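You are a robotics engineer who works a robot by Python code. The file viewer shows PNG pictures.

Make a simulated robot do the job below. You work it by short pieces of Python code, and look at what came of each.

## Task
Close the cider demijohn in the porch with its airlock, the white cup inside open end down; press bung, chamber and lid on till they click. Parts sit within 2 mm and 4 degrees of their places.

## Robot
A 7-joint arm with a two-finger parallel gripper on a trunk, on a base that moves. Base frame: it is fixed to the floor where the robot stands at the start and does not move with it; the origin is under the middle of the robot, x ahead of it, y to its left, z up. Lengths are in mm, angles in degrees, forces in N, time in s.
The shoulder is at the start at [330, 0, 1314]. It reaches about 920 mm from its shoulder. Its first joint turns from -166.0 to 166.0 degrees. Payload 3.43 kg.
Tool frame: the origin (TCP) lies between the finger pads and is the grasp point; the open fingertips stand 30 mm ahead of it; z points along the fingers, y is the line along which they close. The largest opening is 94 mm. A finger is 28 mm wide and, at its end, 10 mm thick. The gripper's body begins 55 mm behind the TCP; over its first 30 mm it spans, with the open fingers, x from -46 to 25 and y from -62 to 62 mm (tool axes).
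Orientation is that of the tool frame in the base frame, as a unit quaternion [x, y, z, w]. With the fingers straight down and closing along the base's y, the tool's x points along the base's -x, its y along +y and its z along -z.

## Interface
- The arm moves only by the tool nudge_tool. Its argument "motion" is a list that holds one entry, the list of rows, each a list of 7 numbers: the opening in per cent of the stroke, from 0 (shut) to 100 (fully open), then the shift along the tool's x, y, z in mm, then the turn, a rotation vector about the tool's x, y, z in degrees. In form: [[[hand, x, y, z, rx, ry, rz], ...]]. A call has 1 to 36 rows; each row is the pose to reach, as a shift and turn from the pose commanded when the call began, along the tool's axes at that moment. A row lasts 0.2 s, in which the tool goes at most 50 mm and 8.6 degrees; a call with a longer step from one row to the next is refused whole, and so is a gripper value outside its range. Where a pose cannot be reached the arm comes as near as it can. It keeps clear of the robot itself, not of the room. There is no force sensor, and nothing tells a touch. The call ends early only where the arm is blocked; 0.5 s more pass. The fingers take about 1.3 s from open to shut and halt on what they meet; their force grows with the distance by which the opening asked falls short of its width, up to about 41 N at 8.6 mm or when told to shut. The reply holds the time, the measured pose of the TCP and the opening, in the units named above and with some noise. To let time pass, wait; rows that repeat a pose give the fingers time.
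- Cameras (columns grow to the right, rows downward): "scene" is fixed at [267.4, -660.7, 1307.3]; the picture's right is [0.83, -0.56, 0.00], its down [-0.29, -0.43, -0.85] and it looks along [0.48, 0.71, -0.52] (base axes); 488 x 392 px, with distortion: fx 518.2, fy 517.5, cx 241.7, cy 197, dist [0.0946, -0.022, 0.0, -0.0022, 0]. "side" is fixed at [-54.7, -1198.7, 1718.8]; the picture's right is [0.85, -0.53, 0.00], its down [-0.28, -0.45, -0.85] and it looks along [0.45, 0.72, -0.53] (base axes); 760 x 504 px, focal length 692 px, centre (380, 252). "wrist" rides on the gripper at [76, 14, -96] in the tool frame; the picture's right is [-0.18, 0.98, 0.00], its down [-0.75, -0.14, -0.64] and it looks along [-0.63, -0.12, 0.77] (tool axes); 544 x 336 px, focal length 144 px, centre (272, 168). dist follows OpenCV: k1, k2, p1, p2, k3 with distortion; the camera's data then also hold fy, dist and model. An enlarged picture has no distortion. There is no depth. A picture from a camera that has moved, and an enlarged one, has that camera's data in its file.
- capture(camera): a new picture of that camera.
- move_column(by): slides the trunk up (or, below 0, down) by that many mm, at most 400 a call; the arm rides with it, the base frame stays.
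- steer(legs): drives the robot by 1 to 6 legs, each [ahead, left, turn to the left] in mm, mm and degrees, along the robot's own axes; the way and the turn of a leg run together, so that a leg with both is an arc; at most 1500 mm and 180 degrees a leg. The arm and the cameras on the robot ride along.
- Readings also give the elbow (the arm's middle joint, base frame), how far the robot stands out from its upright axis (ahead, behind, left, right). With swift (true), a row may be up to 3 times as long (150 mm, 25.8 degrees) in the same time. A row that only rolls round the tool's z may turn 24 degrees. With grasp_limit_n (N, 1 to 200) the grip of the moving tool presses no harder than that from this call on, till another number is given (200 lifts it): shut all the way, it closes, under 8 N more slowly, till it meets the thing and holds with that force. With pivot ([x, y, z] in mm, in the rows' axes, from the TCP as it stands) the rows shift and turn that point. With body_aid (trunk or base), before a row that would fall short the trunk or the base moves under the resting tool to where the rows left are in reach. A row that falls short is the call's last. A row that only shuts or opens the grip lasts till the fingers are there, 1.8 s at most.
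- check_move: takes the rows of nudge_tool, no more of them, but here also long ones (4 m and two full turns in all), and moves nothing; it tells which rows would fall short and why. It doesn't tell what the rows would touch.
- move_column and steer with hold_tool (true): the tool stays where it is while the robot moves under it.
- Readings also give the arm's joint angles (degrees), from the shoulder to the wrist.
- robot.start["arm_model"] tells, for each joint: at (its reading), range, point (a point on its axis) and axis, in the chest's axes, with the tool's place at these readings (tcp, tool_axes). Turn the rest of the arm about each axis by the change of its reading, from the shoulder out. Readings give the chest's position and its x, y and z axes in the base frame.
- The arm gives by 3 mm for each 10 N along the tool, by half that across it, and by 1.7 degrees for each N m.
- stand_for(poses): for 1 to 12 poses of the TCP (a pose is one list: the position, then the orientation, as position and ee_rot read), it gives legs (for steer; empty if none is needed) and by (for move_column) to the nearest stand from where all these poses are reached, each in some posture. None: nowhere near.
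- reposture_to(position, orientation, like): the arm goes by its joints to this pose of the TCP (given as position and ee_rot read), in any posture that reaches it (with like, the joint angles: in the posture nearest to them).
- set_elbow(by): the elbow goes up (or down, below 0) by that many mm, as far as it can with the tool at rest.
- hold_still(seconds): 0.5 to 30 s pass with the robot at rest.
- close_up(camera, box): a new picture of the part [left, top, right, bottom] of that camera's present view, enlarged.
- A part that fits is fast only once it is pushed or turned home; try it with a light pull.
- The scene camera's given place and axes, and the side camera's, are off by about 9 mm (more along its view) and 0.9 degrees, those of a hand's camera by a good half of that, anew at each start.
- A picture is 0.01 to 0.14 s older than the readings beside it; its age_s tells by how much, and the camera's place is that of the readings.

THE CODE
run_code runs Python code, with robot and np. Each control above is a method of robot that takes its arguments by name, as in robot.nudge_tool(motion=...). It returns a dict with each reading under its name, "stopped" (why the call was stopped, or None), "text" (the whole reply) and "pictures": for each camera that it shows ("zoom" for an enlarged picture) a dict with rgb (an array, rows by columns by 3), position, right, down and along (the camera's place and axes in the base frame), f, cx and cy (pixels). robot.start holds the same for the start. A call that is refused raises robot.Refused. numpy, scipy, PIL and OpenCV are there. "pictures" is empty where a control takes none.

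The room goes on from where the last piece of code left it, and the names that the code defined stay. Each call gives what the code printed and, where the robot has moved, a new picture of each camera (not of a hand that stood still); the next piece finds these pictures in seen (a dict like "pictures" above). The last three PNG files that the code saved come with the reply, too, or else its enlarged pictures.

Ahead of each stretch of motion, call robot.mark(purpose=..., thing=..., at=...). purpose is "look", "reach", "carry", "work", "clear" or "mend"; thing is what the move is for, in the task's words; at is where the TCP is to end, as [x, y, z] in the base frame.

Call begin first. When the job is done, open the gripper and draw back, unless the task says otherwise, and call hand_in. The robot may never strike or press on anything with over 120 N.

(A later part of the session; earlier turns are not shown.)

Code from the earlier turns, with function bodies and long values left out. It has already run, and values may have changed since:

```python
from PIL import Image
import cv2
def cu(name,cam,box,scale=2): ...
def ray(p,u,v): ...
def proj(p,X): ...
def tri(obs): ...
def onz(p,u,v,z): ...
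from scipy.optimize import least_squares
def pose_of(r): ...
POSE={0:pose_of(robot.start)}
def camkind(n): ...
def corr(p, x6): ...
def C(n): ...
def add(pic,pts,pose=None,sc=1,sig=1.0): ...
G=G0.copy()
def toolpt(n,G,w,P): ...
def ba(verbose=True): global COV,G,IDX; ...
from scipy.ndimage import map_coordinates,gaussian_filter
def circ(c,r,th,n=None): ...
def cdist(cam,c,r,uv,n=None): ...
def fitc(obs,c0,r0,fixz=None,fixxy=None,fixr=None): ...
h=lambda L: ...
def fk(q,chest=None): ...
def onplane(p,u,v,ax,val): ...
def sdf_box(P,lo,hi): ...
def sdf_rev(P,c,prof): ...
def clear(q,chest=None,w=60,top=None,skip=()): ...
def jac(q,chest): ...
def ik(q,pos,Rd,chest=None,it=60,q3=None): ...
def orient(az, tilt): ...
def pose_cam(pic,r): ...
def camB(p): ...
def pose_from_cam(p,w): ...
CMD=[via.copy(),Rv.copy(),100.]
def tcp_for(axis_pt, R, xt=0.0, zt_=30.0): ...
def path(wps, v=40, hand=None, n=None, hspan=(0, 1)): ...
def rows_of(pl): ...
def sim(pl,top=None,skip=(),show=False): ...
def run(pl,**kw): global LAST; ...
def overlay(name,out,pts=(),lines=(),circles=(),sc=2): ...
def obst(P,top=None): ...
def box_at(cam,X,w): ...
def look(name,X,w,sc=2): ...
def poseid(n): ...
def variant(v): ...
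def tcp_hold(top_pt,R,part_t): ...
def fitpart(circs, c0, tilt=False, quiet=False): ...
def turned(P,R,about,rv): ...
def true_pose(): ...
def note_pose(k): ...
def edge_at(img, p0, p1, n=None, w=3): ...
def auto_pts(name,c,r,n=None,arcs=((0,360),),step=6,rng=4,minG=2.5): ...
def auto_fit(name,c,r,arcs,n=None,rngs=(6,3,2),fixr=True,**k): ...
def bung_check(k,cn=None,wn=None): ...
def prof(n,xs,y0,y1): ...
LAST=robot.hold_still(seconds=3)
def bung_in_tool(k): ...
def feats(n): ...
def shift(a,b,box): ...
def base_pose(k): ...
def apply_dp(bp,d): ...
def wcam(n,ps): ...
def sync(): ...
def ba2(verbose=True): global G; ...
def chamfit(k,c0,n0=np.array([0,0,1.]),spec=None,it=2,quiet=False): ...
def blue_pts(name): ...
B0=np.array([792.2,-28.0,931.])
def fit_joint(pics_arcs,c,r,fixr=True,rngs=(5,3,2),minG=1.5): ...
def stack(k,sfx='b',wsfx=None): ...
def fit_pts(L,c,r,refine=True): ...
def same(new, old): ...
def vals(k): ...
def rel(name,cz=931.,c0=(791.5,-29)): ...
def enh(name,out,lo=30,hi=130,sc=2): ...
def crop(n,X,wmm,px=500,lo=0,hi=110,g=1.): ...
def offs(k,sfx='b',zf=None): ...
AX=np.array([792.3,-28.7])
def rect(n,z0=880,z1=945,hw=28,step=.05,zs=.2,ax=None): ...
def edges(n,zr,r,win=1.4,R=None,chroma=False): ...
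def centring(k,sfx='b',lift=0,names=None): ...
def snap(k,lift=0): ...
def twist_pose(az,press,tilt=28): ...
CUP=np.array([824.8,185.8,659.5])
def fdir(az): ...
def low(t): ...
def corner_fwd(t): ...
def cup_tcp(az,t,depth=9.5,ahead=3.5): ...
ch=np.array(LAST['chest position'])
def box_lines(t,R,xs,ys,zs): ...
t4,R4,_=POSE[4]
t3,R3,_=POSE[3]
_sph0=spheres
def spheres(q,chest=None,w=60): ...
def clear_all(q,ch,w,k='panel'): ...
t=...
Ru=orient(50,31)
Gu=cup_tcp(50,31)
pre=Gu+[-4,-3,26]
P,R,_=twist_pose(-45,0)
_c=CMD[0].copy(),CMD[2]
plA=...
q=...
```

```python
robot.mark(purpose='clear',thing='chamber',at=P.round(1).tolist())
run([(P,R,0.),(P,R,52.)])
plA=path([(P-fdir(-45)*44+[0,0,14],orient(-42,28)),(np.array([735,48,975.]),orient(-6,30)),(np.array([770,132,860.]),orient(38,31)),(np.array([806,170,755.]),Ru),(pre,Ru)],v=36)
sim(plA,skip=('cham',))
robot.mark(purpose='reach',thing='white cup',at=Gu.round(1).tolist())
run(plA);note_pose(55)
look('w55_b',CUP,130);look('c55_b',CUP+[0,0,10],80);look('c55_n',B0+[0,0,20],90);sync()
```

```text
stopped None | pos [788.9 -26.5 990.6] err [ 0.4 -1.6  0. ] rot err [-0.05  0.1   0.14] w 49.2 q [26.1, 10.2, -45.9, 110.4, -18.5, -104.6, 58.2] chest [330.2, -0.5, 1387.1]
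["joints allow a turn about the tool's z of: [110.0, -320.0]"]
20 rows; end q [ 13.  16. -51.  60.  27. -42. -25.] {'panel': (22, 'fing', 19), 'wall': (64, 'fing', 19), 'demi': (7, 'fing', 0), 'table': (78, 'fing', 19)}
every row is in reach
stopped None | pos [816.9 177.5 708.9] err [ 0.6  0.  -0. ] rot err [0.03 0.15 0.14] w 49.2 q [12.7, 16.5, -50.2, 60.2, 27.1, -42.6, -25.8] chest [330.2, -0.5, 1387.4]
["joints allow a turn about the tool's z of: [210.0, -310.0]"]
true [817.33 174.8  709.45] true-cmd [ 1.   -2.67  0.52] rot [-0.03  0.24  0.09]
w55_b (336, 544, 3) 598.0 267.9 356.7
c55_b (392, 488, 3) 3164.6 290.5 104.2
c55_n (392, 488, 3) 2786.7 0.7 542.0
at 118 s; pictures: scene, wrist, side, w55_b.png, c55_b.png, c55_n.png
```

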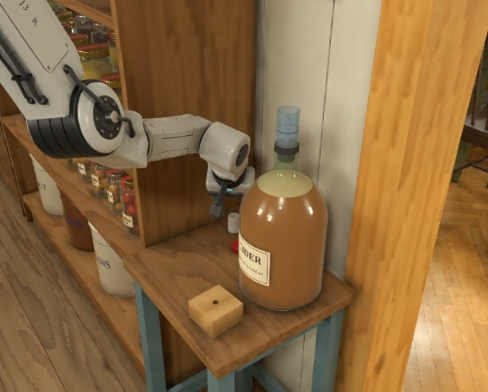

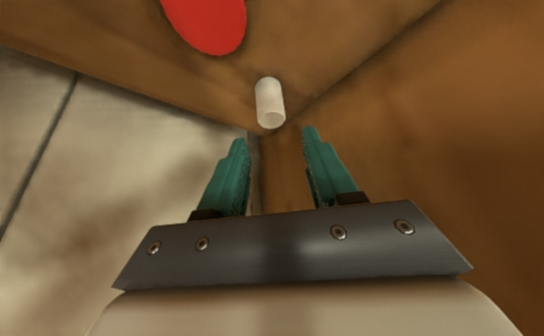

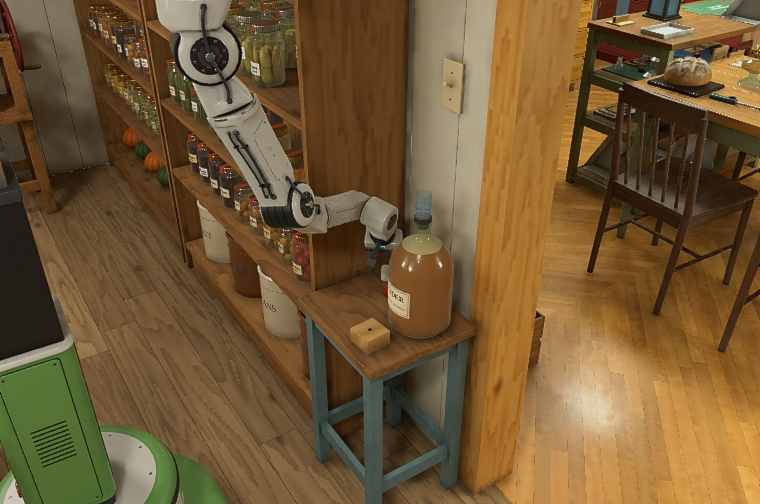

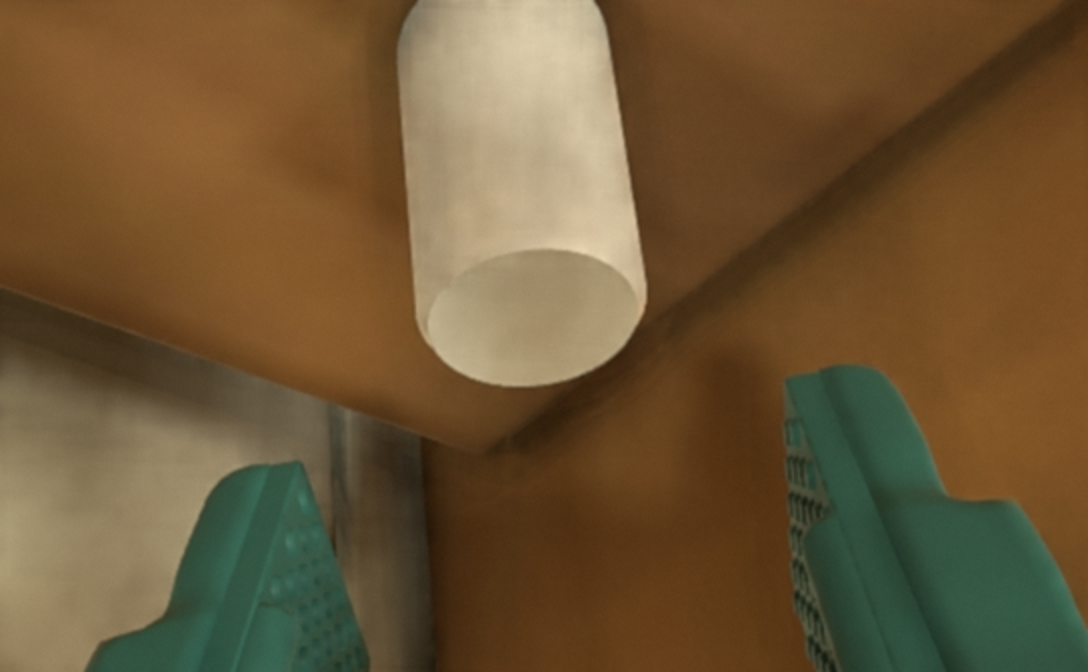

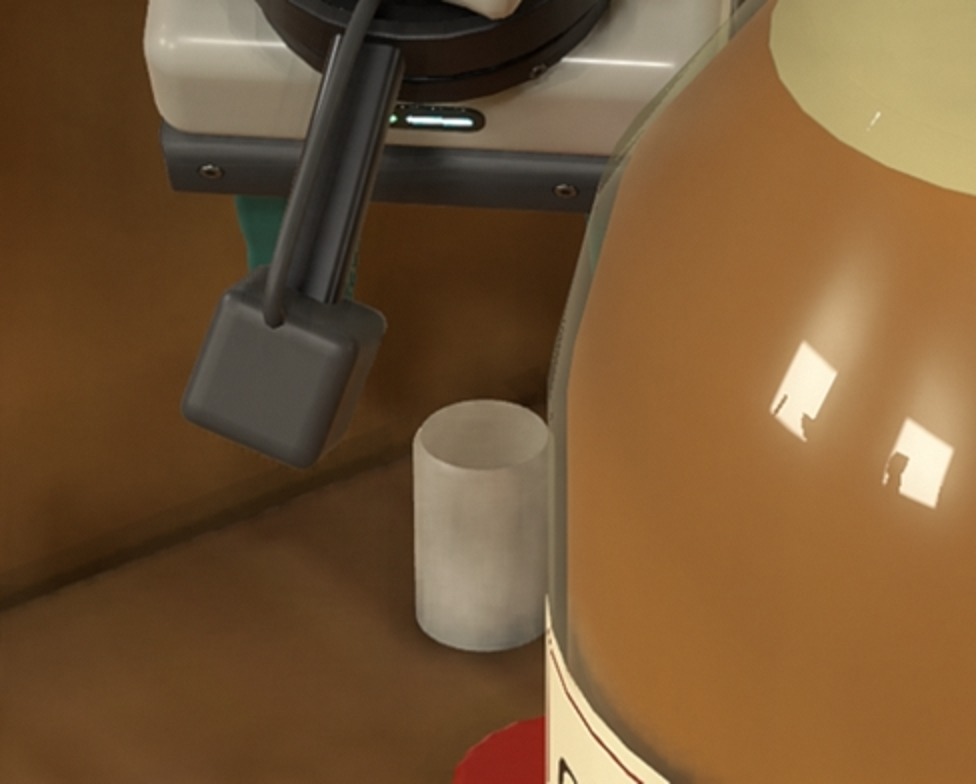

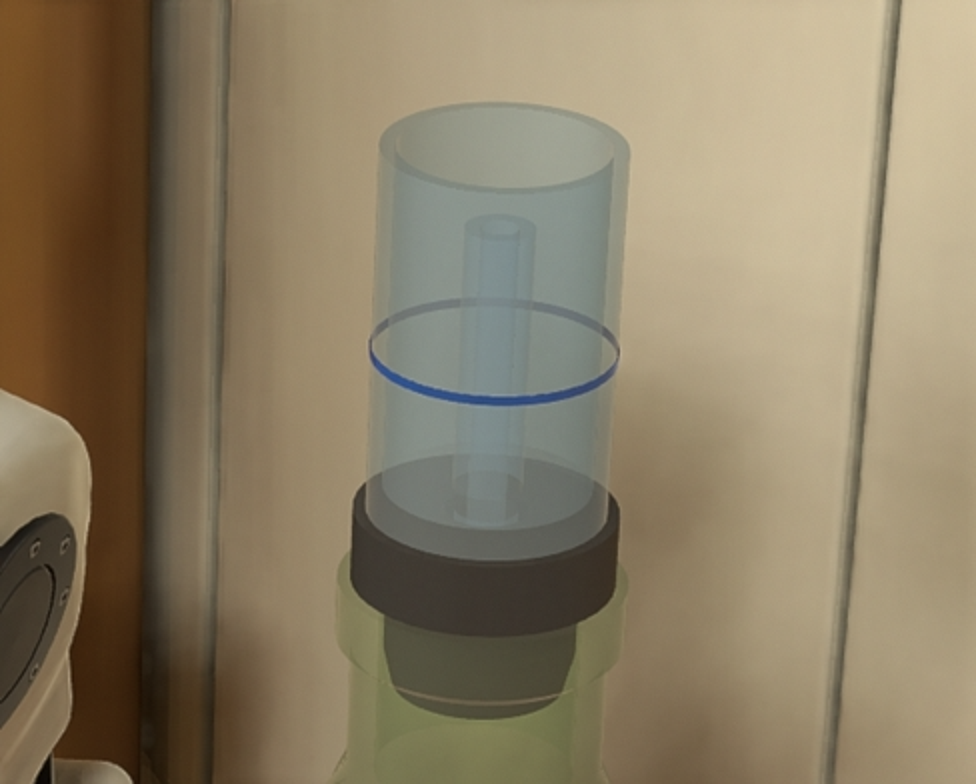

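```python
look('w55_c',CUP+[0,0,-15],110);sync()
t,R,_=POSE[55];cam=C('w55_b')
uv=h([(429,325),(450,281),(490,257),(545,249),(600,262),(632,286),(638,312),(615,352),(570,378),(520,387),(470,376),(440,352)])
s=least_squares(lambda x:cdist(cam,x,11.8,uv),CUP,jac='3-point');print('free fit',s.x.round(2),np.abs(s.fun).mean().round(2))
a=auto_fit('w55_b',[s.x[0],s.x[1],659.5],11.8,[(0,354)],rngs=(6,3,2),fixr=False,minG=1.);print(a)
b=auto_fit('w55_c',[a[0][0],a[0][1],619.2],13.2,[(-80,80)],rngs=(8,4,2),fixr=False,minG=1.);print(b)
print('pose',t.round(2),'cmd',CMD[0].round(2))
f=fdir(50);l=np.array([-f[1],f[0],0])
d=a[0]-t;print('cup top from TCP: fwd',(d@f).round(2),'left',(d@l).round(2),'z',d[2].round(2))
d=CUP-CMD[0];print('expected: fwd',(d@f).round(2),'left',(d@l).round(2),'z',d[2].round(2))
# fingertip corners in the wrist picture
print(toolpt.__doc__); print(G)
overlay('w55_c','o1',circles=[(a[0],a[1]),(b[0],b[1])],pts=[t+R@[14,sg*24.6,30] for sg in (-1,1)])
```

```text
w55_c (336, 544, 3) 712.3 272.0 454.6
free fit [823.23 184.04 659.66] 0.46
(array([823.53, 184.3 , 659.5 ]), np.float64(11.934561572378252), 57, np.float64(0.059672549784488056))
(array([823.78, 184.63, 619.2 ]), np.float64(13.136075964177424), 26, np.float64(0.012377169102497643))
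pose [817.12 176.15 709.17] cmd [816.33 177.48 708.93]
cup top from TCP: fwd 10.37 left 0.33 z -49.67
expected: fwd 11.82 left -1.14 z -49.43
None
[ 24.33  39.42  21.61 -63.83  13.5   30.08   0.84]
at 118 s; pictures: w55_c.png, o1.png
```

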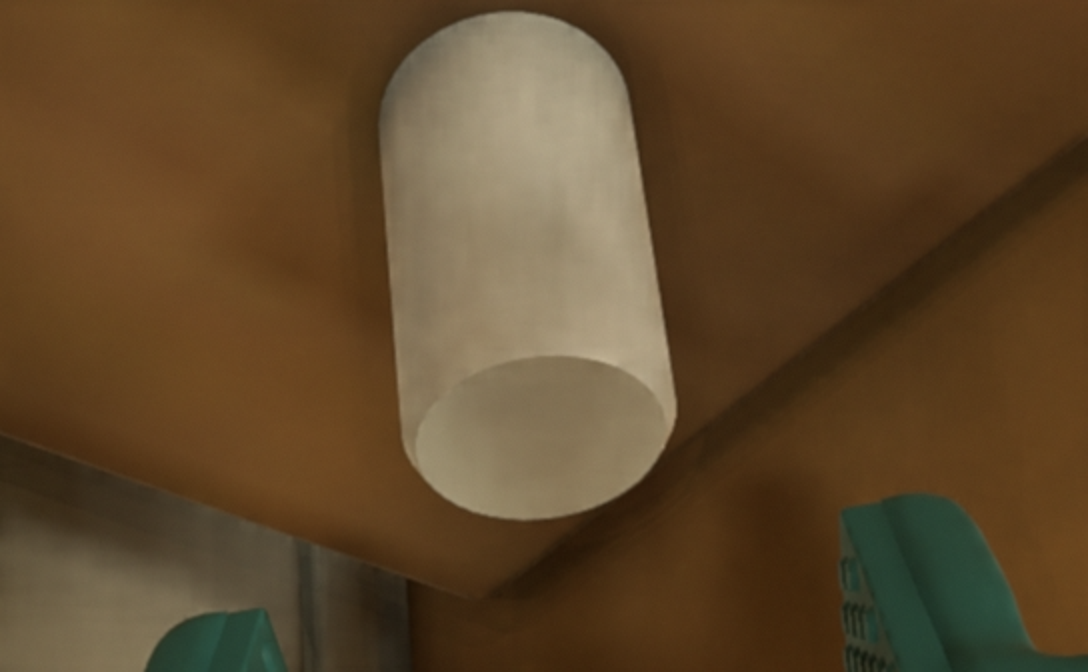

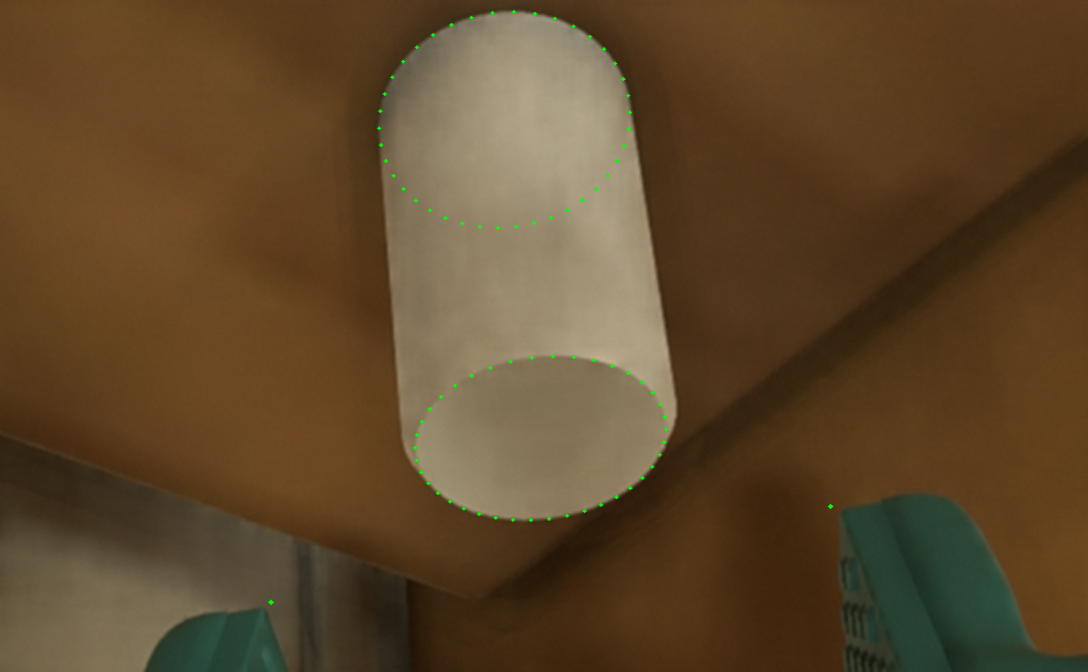

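```python
Gu=CMD[0]+f*3.9+l*0.1+[0,0,-27.8]
pl=path([(Gu,Ru)],v=12,hand=44)
run(pl+[(Gu,Ru,0.)],grasp_limit_n=15);note_pose(56)
look('w56_b',CUP+[0,0,-8],130);sync()
```

```text
stopped None | pos [819.8 179.1 681.9] err [ 1.  -1.4  0.8] rot err [-0.22 -0.09  0.04] w 25.4 q [7.1, 20.6, -50.8, 49.2, 32.2, -34.7, -26.1] chest [330.3, -0.4, 1387.4]
["joints allow a turn about the tool's z of: [220.0, -280.0]"]
true [818.95 179.88 680.96] true-cmd [ 0.19 -0.65 -0.17] rot [-0.19  0.09  0.02]
w56_b (336, 544, 3) 603.2 267.8 289.4
at 121 s; pictures: scene, wrist, side, w56_b.png
```

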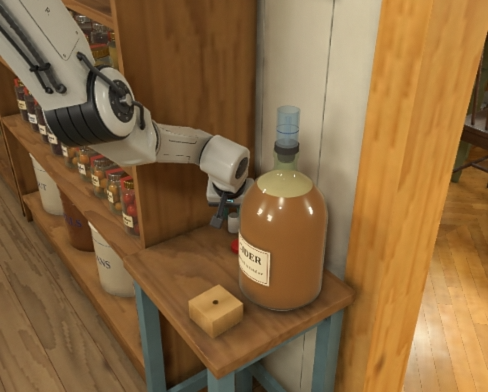

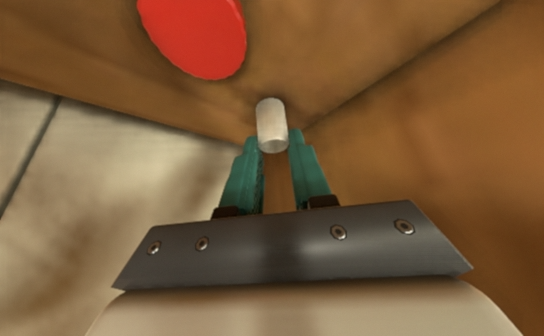

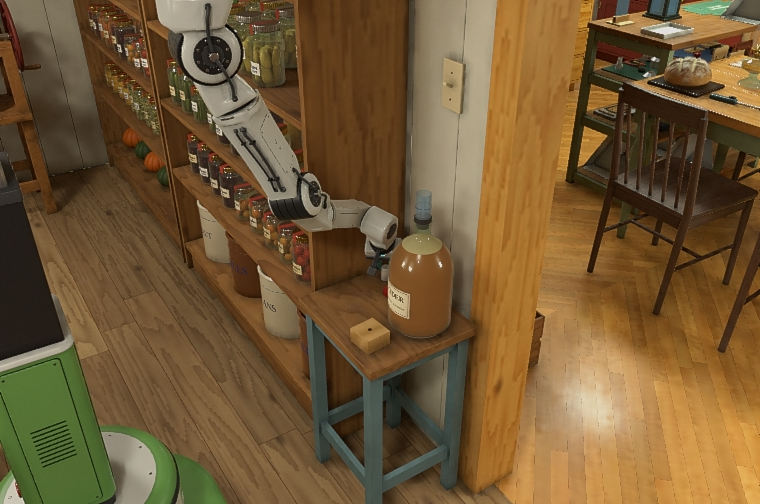

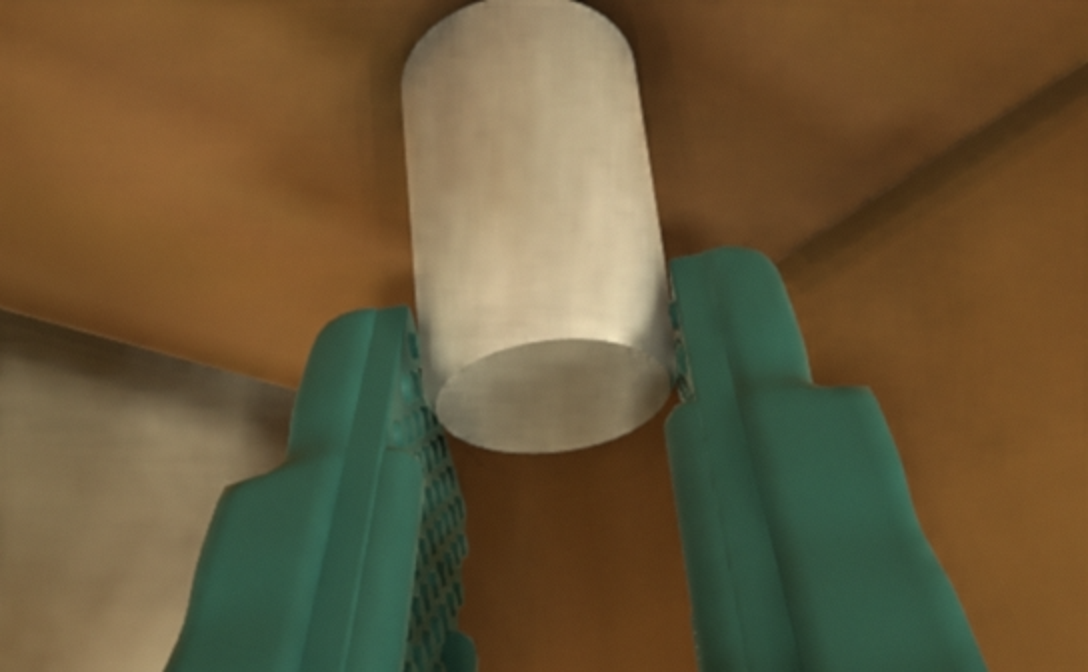

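```python
look('w56_c',CUP+[0,0,-18],110);look('w56_lid',[800,117,628],200);sync()
t,R,_=POSE[56]
def cupfit(n,c0,n0=np.array([0,0,1.])):
    c=np.array(c0,float);nn=n0
    for rg in (8,4,2):
        circs={'top':(0,11.9,[(n,auto_pts(n,c,11.9,nn,[(-60,60),(120,240)],rng=rg,minG=1.))],1,.01),
               'bot':(-40.3,13.15,[(n,auto_pts(n,c-nn*40.3,13.15,nn,[(-85,85)],rng=rg,minG=1.))],.01,.01)}
        c,nn,d=fitpart(circs,c,tilt=True,quiet=rg!=2)
    return c,nn
cc,nn=cupfit('w56_c',[823.8,184.6,659.5])
print('tool top',(R.T@(cc-t)).round(2),'axis',(R.T@nn).round(3),'vertical',(R.T@[0,0,1]).round(3));d=cc-t;print(d@f,d@l,d[2])
overlay('w56_c','o1',circles=[(cc,11.9,nn),(cc-nn*40.3,13.15,nn)])
CUP_T=R.T@(cc-t);CUP_N=R.T@nn
```

```text
w56_c (336, 544, 3) 712.3 272.0 360.7
w56_lid (336, 544, 3) 390.6 469.8 455.2
c [824.21 185.21 660.42] sd [0.13 0.13 0.11] tilt deg [-0.38 -0.21] {'top': (-0.0, 11.9), 'bot': (-40.3, 13.15)} rms 0.18
tool top [ 4.34  0.02 21.87] axis [-0.51  0.   -0.86] vertical [-0.51 -0.   -0.86]
7.486268372958159 -0.023918016029428633 -21.00513014716796
at 121 s; pictures: w56_c.png, w56_lid.png, o1.png
```

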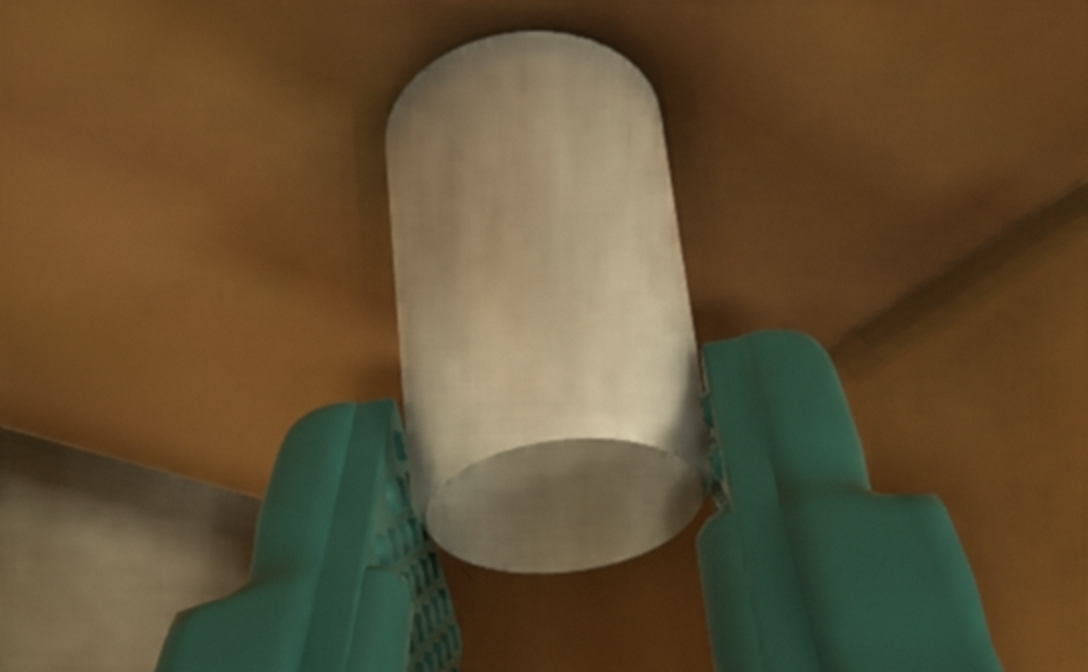

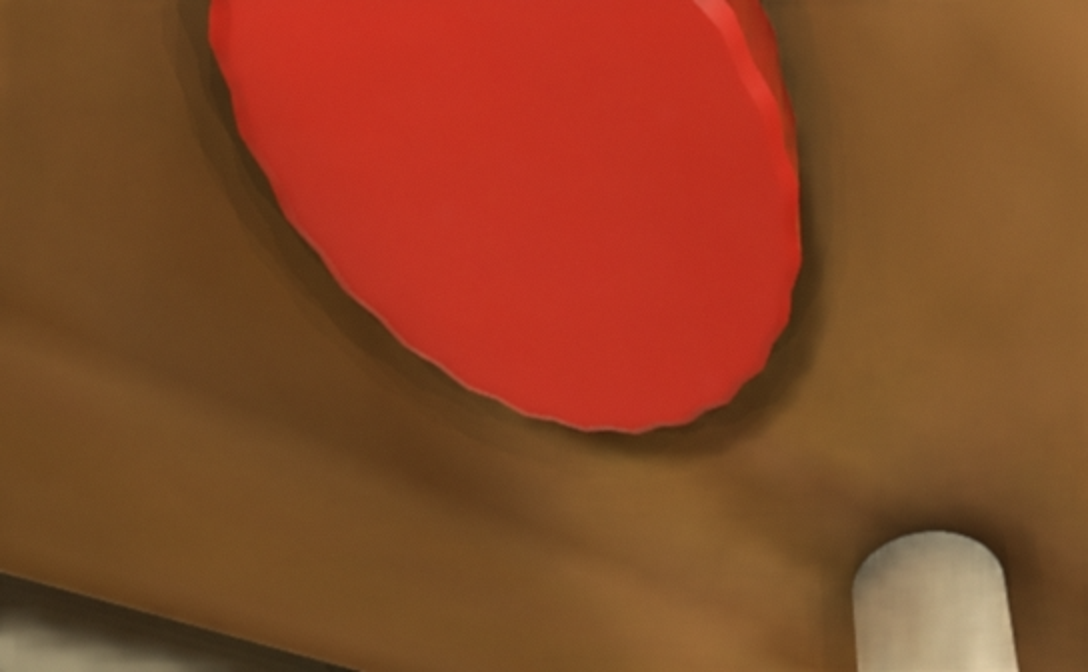

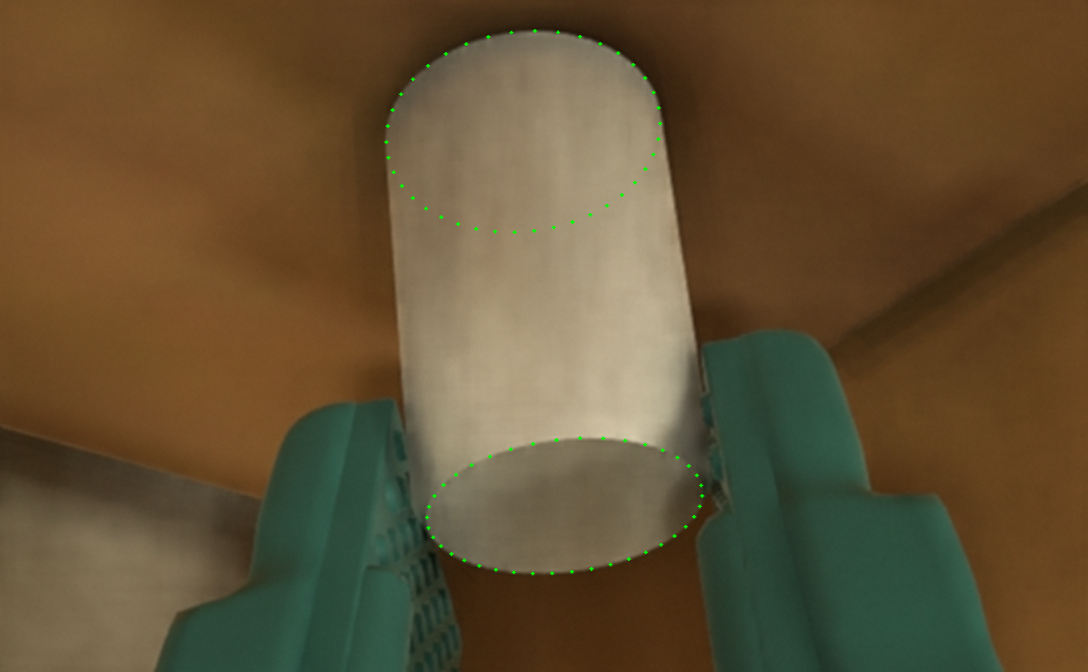

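```python
Rt=orient(15,31);AXC=np.array([792.5,-29.2])
Tu=np.r_[AXC,991+6+40.3]-Rt@CUP_T;print(Tu)
pl=path([(Gu+[-3,-2,45],Ru),(np.array([797,152,850.]),orient(45,31)),(np.array([780,85,1005.]),orient(28,31)),(np.array([783,0,1068.]),orient(17,31)),(Tu,Rt)],v=36)
sim(pl,skip=('cham','table'),show=True)
q=np.array(LAST['joint angles'])
for p,R_,h_ in pl:
    q,e=ik(q,p,R_,ch);cb=p+R_@(CUP_T-CUP_N*40.3);print(p.round(),'panel',clear_all(q,ch,26),'demi',clear_all(q,ch,26,'demi'),'cup',round(float(obst(cb[None])['demi'][0])))
```

```text
[ 785.22  -31.17 1058.28]
0 [818. 180. 690.] [  9.  19. -50.  53.  30. -37. -26.] 0.0
1 [817. 179. 716.] [ 13.  16. -50.  62.  26. -44. -25.] 0.0
2 [813. 176. 750.] [ 17.  12. -49.  72.  22. -52. -24.] 0.0
3 [808. 169. 784.] [ 20.   9. -48.  82.  18. -59. -23.] 0.0
4 [802. 161. 818.] [ 22.   6. -47.  90.  16. -65. -23.] 0.0
5 [797. 152. 851.] [ 23.   4. -46.  97.  15. -71. -22.] 0.0
6 [792. 141. 885.] [ 24.   3. -46. 103.  12. -76. -19.] 0.0
7 [788. 130. 919.] [ 24.   2. -45. 110.  10. -82. -15.] 0.0
8 [784. 116. 952.] [ 25.   3. -45. 115.   9. -87. -12.] 0.0
9 [781. 100. 983.] [ 25.   3. -44. 120.   8. -92.  -9.] 0.0
10 [ 780.   82. 1009.] [ 26.   5. -43. 124.   8. -96.  -6.] 0.0
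11 [ 781.   57. 1037.] [  27.    7.  -42.  127.    8. -101.   -4.] 0.0
12 [ 782.   27. 1060.] [  28.    9.  -40.  130.   10. -105.   -2.] 0.0
13 [ 783.   -4. 1068.] [  30.   10.  -38.  130.   10. -106.   -2.] 0.0
14 [ 785.  -24. 1062.] [  32.    9.  -37.  129.   11. -106.   -4.] 0.0
15 [ 785.  -31. 1058.] [  33.    9.  -36.  129.   11. -105.   -4.] 0.0
16 rows; end q [  33.    9.  -36.  129.   11. -105.   -4.] {'panel': (20, 'wrist', 0), 'wall': (70, 'body', 0), 'demi': (25, 'flange', 0)}
every row is in reach
[818. 180. 690.] panel {'fore': 28, 'wrist': 20, 'fing': 27, 'body': 31, 'motor': 31} demi {'wrist': 25, 'flange': 25, 'cam': 31, 'body': 39} cup 133
[817. 179. 716.] panel {'fore': 30, 'wrist': 22, 'fing': 28, 'body': 32, 'motor': 33} demi {'wrist': 38, 'flange': 34, 'cam': 31, 'body': 38} cup 132
[813. 176. 750.] panel {'fore': 32, 'wrist': 24, 'fing': 31, 'body': 34, 'motor': 36} demi {'flange': 44, 'cam': 32, 'body': 42} cup 128
[808. 169. 784.] panel {'fore': 36, 'wrist': 28, 'fing': 37, 'body': 40, 'motor': 42} demi {'cam': 40} cup 121
[802. 161. 818.] panel {'fore': 42, 'wrist': 34} demi {} cup 112
[797. 152. 851.] panel {'wrist': 41} demi {} cup 102
[792. 141. 885.] panel {} demi {} cup 97
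[788. 130. 919.] panel {} demi {} cup 95
[784. 116. 952.] panel {} demi {} cup 100
[781. 100. 983.] panel {} demi {} cup 104
[ 780.   82. 1009.] panel {} demi {} cup 90
[ 781.   57. 1037.] panel {} demi {} cup 65
[ 782.   27. 1060.] panel {} demi {} cup 35
[ 783.   -4. 1068.] panel {} demi {} cup 15
[ 785.  -24. 1062.] panel {} demi {} cup 8
[ 785.  -31. 1058.] panel {} demi {} cup 5
at 121 s; pictures: scene, wrist, side
```

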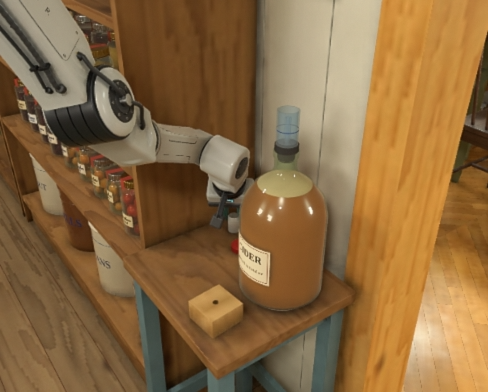

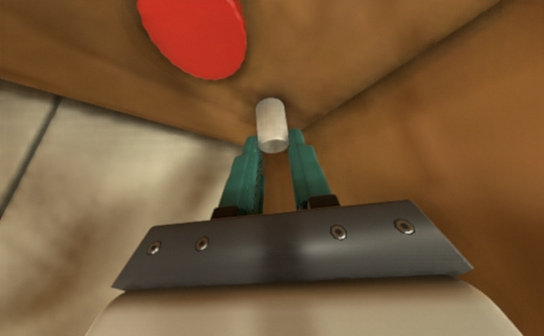

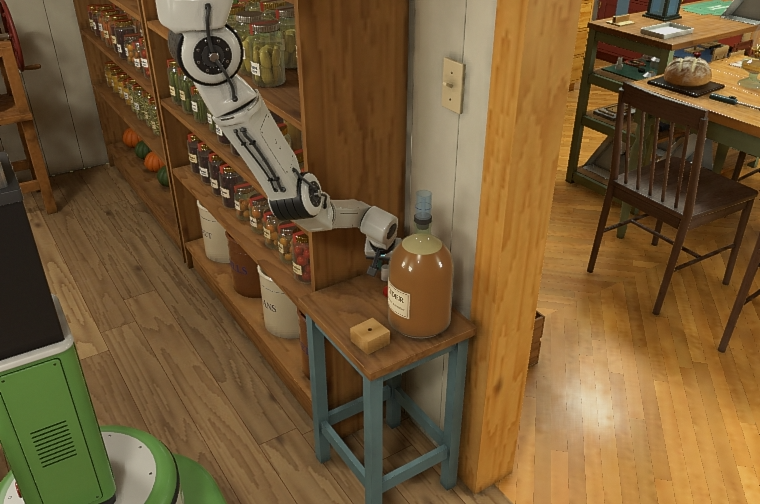

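```python
Tu=np.r_[AXC,991+8+40.3]-Rt@CUP_T
pl=path([(Gu+[-3,-2,45],Ru),(np.array([797,152,850.]),orient(45,31)),(np.array([780,88,1012.]),orient(28,31)),(np.array([783,4,1075.]),orient(17,31)),(Tu,Rt)],v=34)
robot.mark(purpose='carry',thing='white cup',at=(Tu-[0,0,34]).round(1).tolist())
run(pl);note_pose(57)
M=np.r_[AX,991.]
look('c57_b',M+[0,0,10],80);look('w57_b',M+[0,0,10],120);look('s57_b',M+[0,0,10],80);sync()
```

```text
stopped None | pos [ 784.6  -31.4 1059.9] err [-0.6 -0.2 -0.4] rot err [ 0.01 -0.02  0.03] w 25.4 q [32.4, 9.2, -35.8, 128.9, 11.2, -105.2, -4.6] chest [329.9, -1.1, 1388.9]
["joints allow a turn about the tool's z of: [180.0, -170.0]"]
true [ 783.63  -32.6  1060.38] true-cmd [-1.58 -1.43  0.09] rot [0.14 0.05 0.14]
c57_b (392, 488, 3) 3171.0 -44.9 763.0
w57_b (336, 544, 3) 653.5 272.0 421.9
s57_b (504, 760, 3) 6577.5 -38.0 845.8
at 125 s; pictures: scene, wrist, side, c57_b.png, w57_b.png, s57_b.png
```

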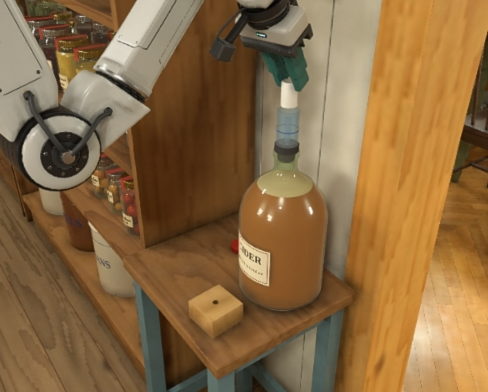

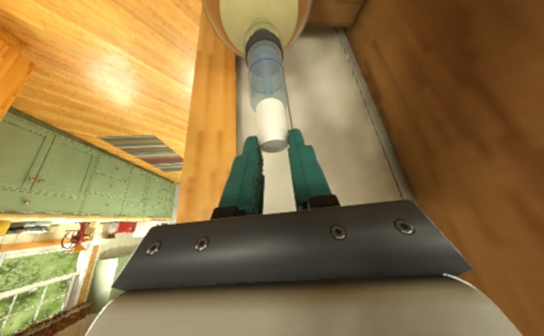

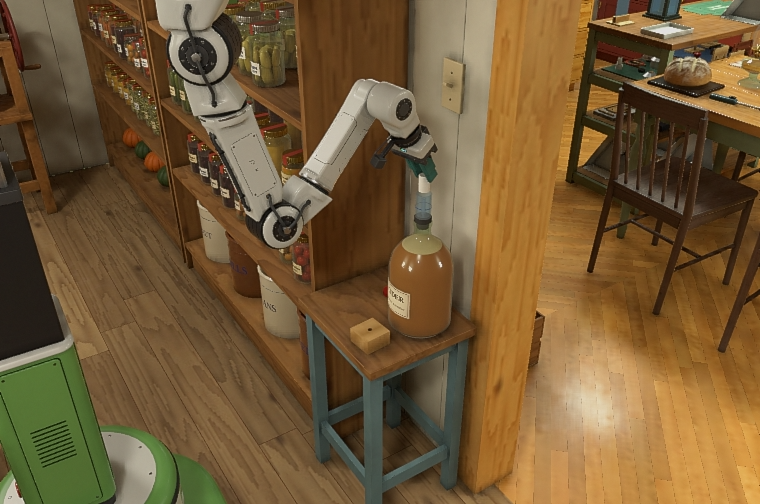

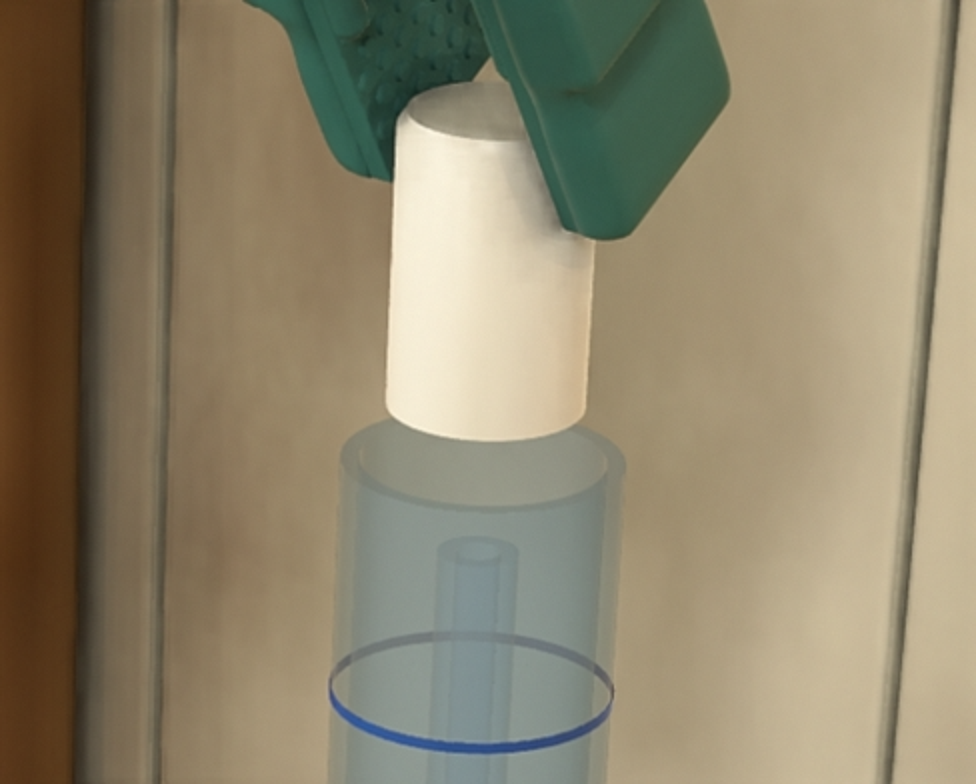

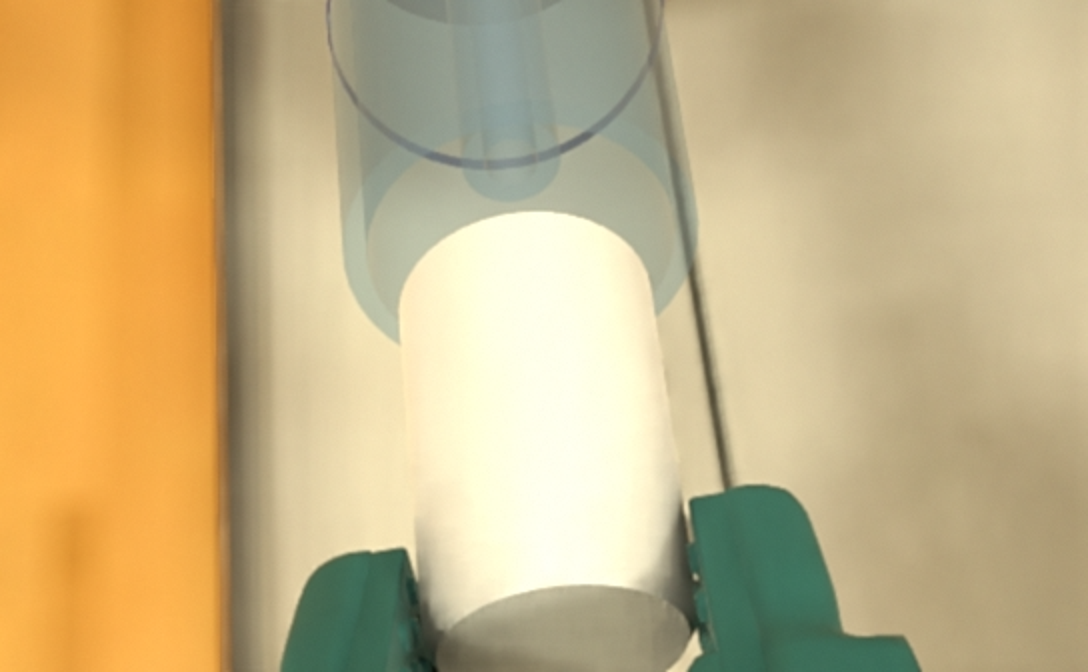

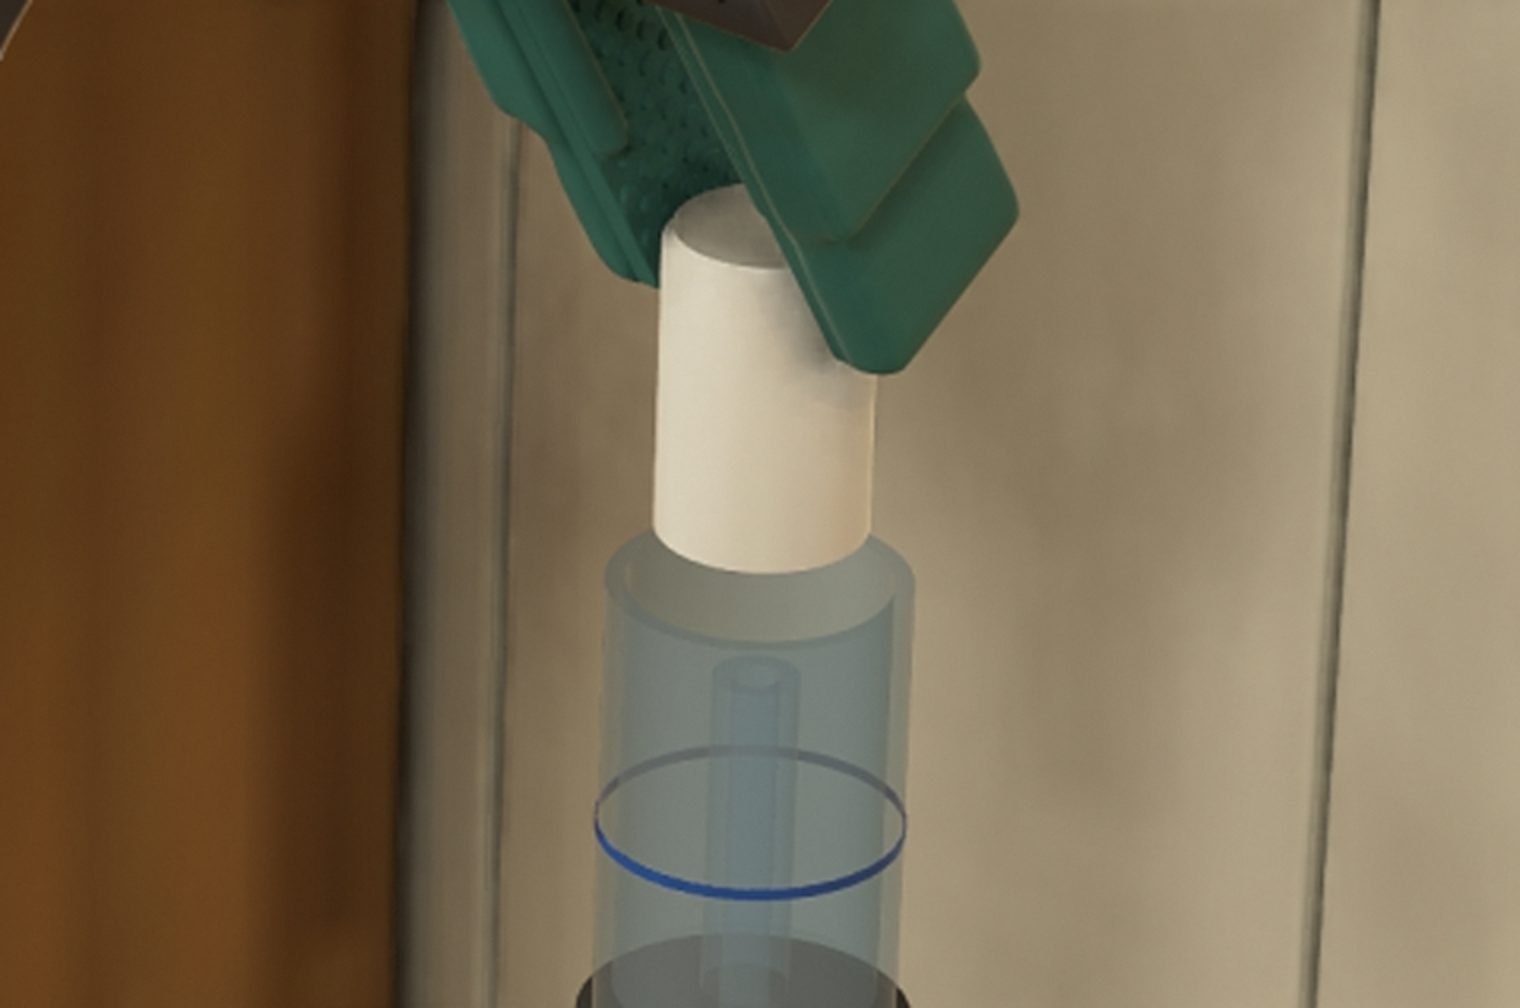

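```python
def sil(R,zr,r,c=0,win=2.5):
    im,s,z,l,D=R;m=(z>zr[0])&(z<zr[1]);pr=im[m].mean(0)
    g=np.linalg.norm(np.gradient(gaussian_filter(pr,(2,0)),axis=0),axis=1);out=[]
    for sg in (-1,1):
        w=np.abs(s-c-sg*r)<win;i=np.flatnonzero(w)[np.argmax(g[w])];mm=(np.abs(s-s[i])<.35)
        out.append(np.sum(s[mm]*g[mm]**2)/np.sum(g[mm]**2))
    return round((out[0]+out[1])/2,2),round((out[1]-out[0])/2,2)
def show_rect(names,z0,z1,out='e1.png'):
    T=[]
    for n in names:
        im,s,z,l,D=rect(n,z0,z1,step=.125,zs=.125)
        a=np.clip(im,0,255).astype(np.uint8).copy()
        for zz in range(int(z0//10*10+10),int(z1),10): cv2.putText(a,str(zz),(2,int((z1-zz)*8)+4),0,.4,(0,0,255),1)
        T.append(a)
    Image.fromarray(np.hstack(T)).save(out)
for n in ['c57_b','s57_b','w57_b']:
    R_=rect(n,945,1045);print(n,R_[3].round(2),'cham top',sil(R_,(984,990),19.05,win=1.6),'cham mid',sil(R_,(962,970),19.05,win=1.6),'cup low',sil(R_,(1001,1006),13.15),'cup high',sil(R_,(1014,1019),13.15))
show_rect(['c57_b','s57_b','w57_b'],950,1045)
print(fit_joint([('c57_b',[(-80,80)]),('s57_b',[(-80,80)]),('w57_b',[(-80,80)])],[792,-29,999.3],13.15,True,rngs=(8,4,2)))
print(fit_joint([('c57_b',[(-100,100)]),('s57_b',[(-100,100)]),('w57_b',[(60,120),(240,300)])],[792.3,-28.8,991],19.05,True,rngs=(5,3,2),minG=.8))
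```

```text
c57_b [ 0.77 -0.64] cham top (np.float64(0.08), np.float64(18.8)) cham mid (np.float64(0.31), np.float64(19.08)) cup low (np.float64(0.32), np.float64(13.24)) cup high (np.float64(0.29), np.float64(13.26))
s57_b [ 0.81 -0.58] cham top (np.float64(0.6), np.float64(18.85)) cham mid (np.float64(0.4), np.float64(18.99)) cup low (np.float64(0.33), np.float64(13.21)) cup high (np.float64(0.31), np.float64(13.22))
w57_b [ 0.18 -0.98] cham top (np.float64(0.77), np.float64(19.11)) cham mid (np.float64(0.79), np.float64(19.16)) cup low (np.float64(1.07), np.float64(13.35)) cup high (np.float64(-1.26), np.float64(14.57))
(array([791.46, -30.13, 999.66]), np.float64(13.15), [27, 27, 24], 0.18)
(array([792.23, -29.4 , 991.61]), np.float64(19.05), [31, 30, 18], 0.2)
at 125 s; pictures: e1.png
```

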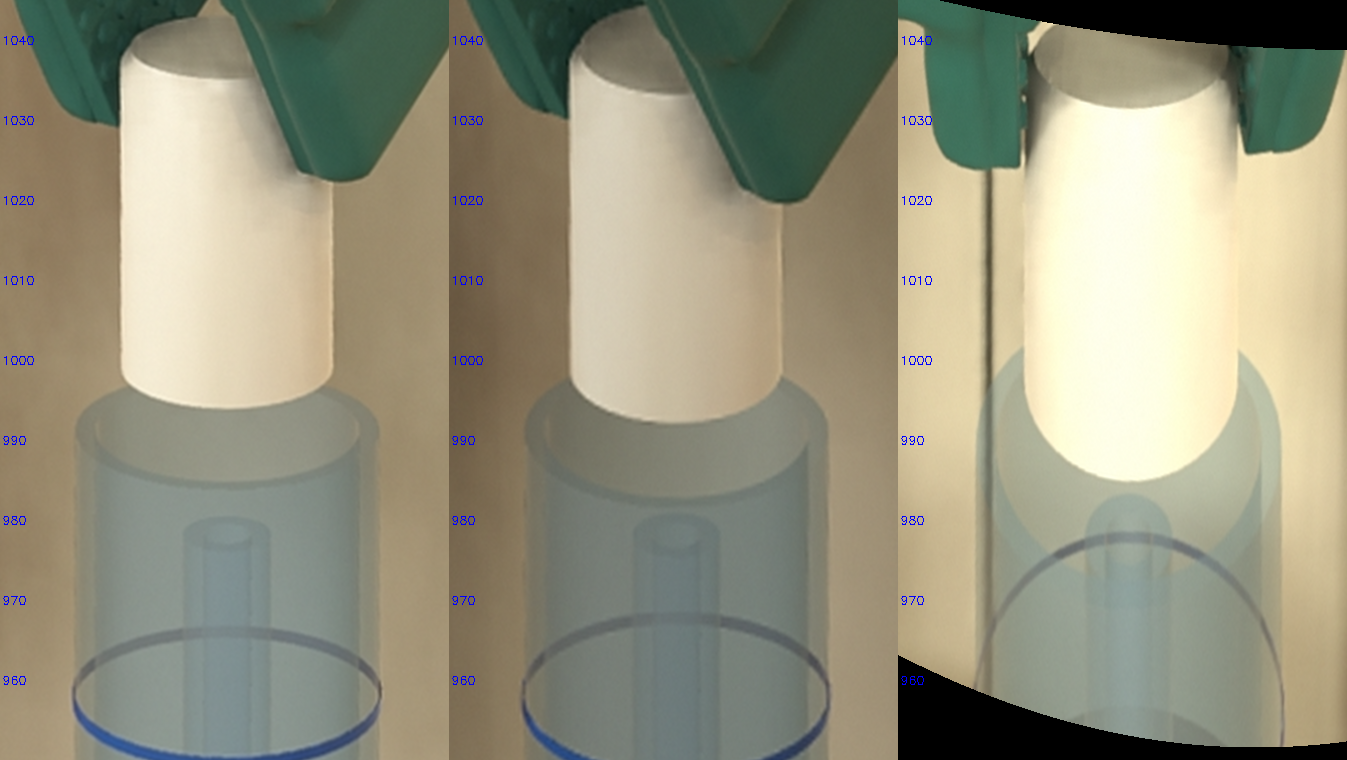

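```python
P0=CMD[0].copy();Pd=P0+[0.5,0.45,-34.6]
pl=path([(P0+[0.5,0.45,-8],Rt),(Pd,Rt)],v=9)
run(pl);note_pose(58)
look('c58_b',M+[0,0,-12],80);look('w58_b',M+[0,0,-10],120);look('s58_b',M+[0,0,-12],80);sync()
for n in ['c58_b','s58_b','w58_b']:
    R_=rect(n,945,1045);print(n,R_[3].round(2),'cham',sil(R_,(962,975),19.05,win=1.6),'cup low',sil(R_,(967,972),13.15,win=2.),'cup high',sil(R_,(974,980),13.15,win=2.))
show_rect(['c58_b','s58_b','w58_b'],935,1020)
```

```text
stopped None | pos [ 786.   -31.  1025.7] err [ 0.3 -0.3  0. ] rot err [ 0.1  -0.12  0.17] w 25.4 q [32.7, 5.8, -35.5, 125.4, 9.5, -99.3, -7.5] chest [329.9, -1.1, 1388.9]
["joints allow a turn about the tool's z of: [180.0, -280.0]"]
true [ 785.69  -31.75 1024.74] true-cmd [-0.03 -1.03 -0.94] rot [0.06 0.11 0.14]
c58_b (392, 488, 3) 3167.8 -38.5 683.5
w58_b (336, 544, 3) 653.5 267.5 367.5
s58_b (504, 760, 3) 6577.5 -38.0 760.2
c58_b [ 0.77 -0.64] cham (np.float64(0.63), np.float64(18.76)) cup low (np.float64(1.03), np.float64(13.23)) cup high (np.float64(1.0), np.float64(13.23))
s58_b [ 0.81 -0.58] cham (np.float64(0.39), np.float64(18.97)) cup low (np.float64(1.13), np.float64(13.25)) cup high (np.float64(1.16), np.float64(13.22))
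w58_b [ 0.18 -0.98] cham (np.float64(0.68), np.float64(19.04)) cup low (np.float64(0.74), np.float64(13.15)) cup high (np.float64(0.75), np.float64(13.15))
at 127 s; pictures: scene, wrist, side, w58_b.png, s58_b.png, e1.png
```

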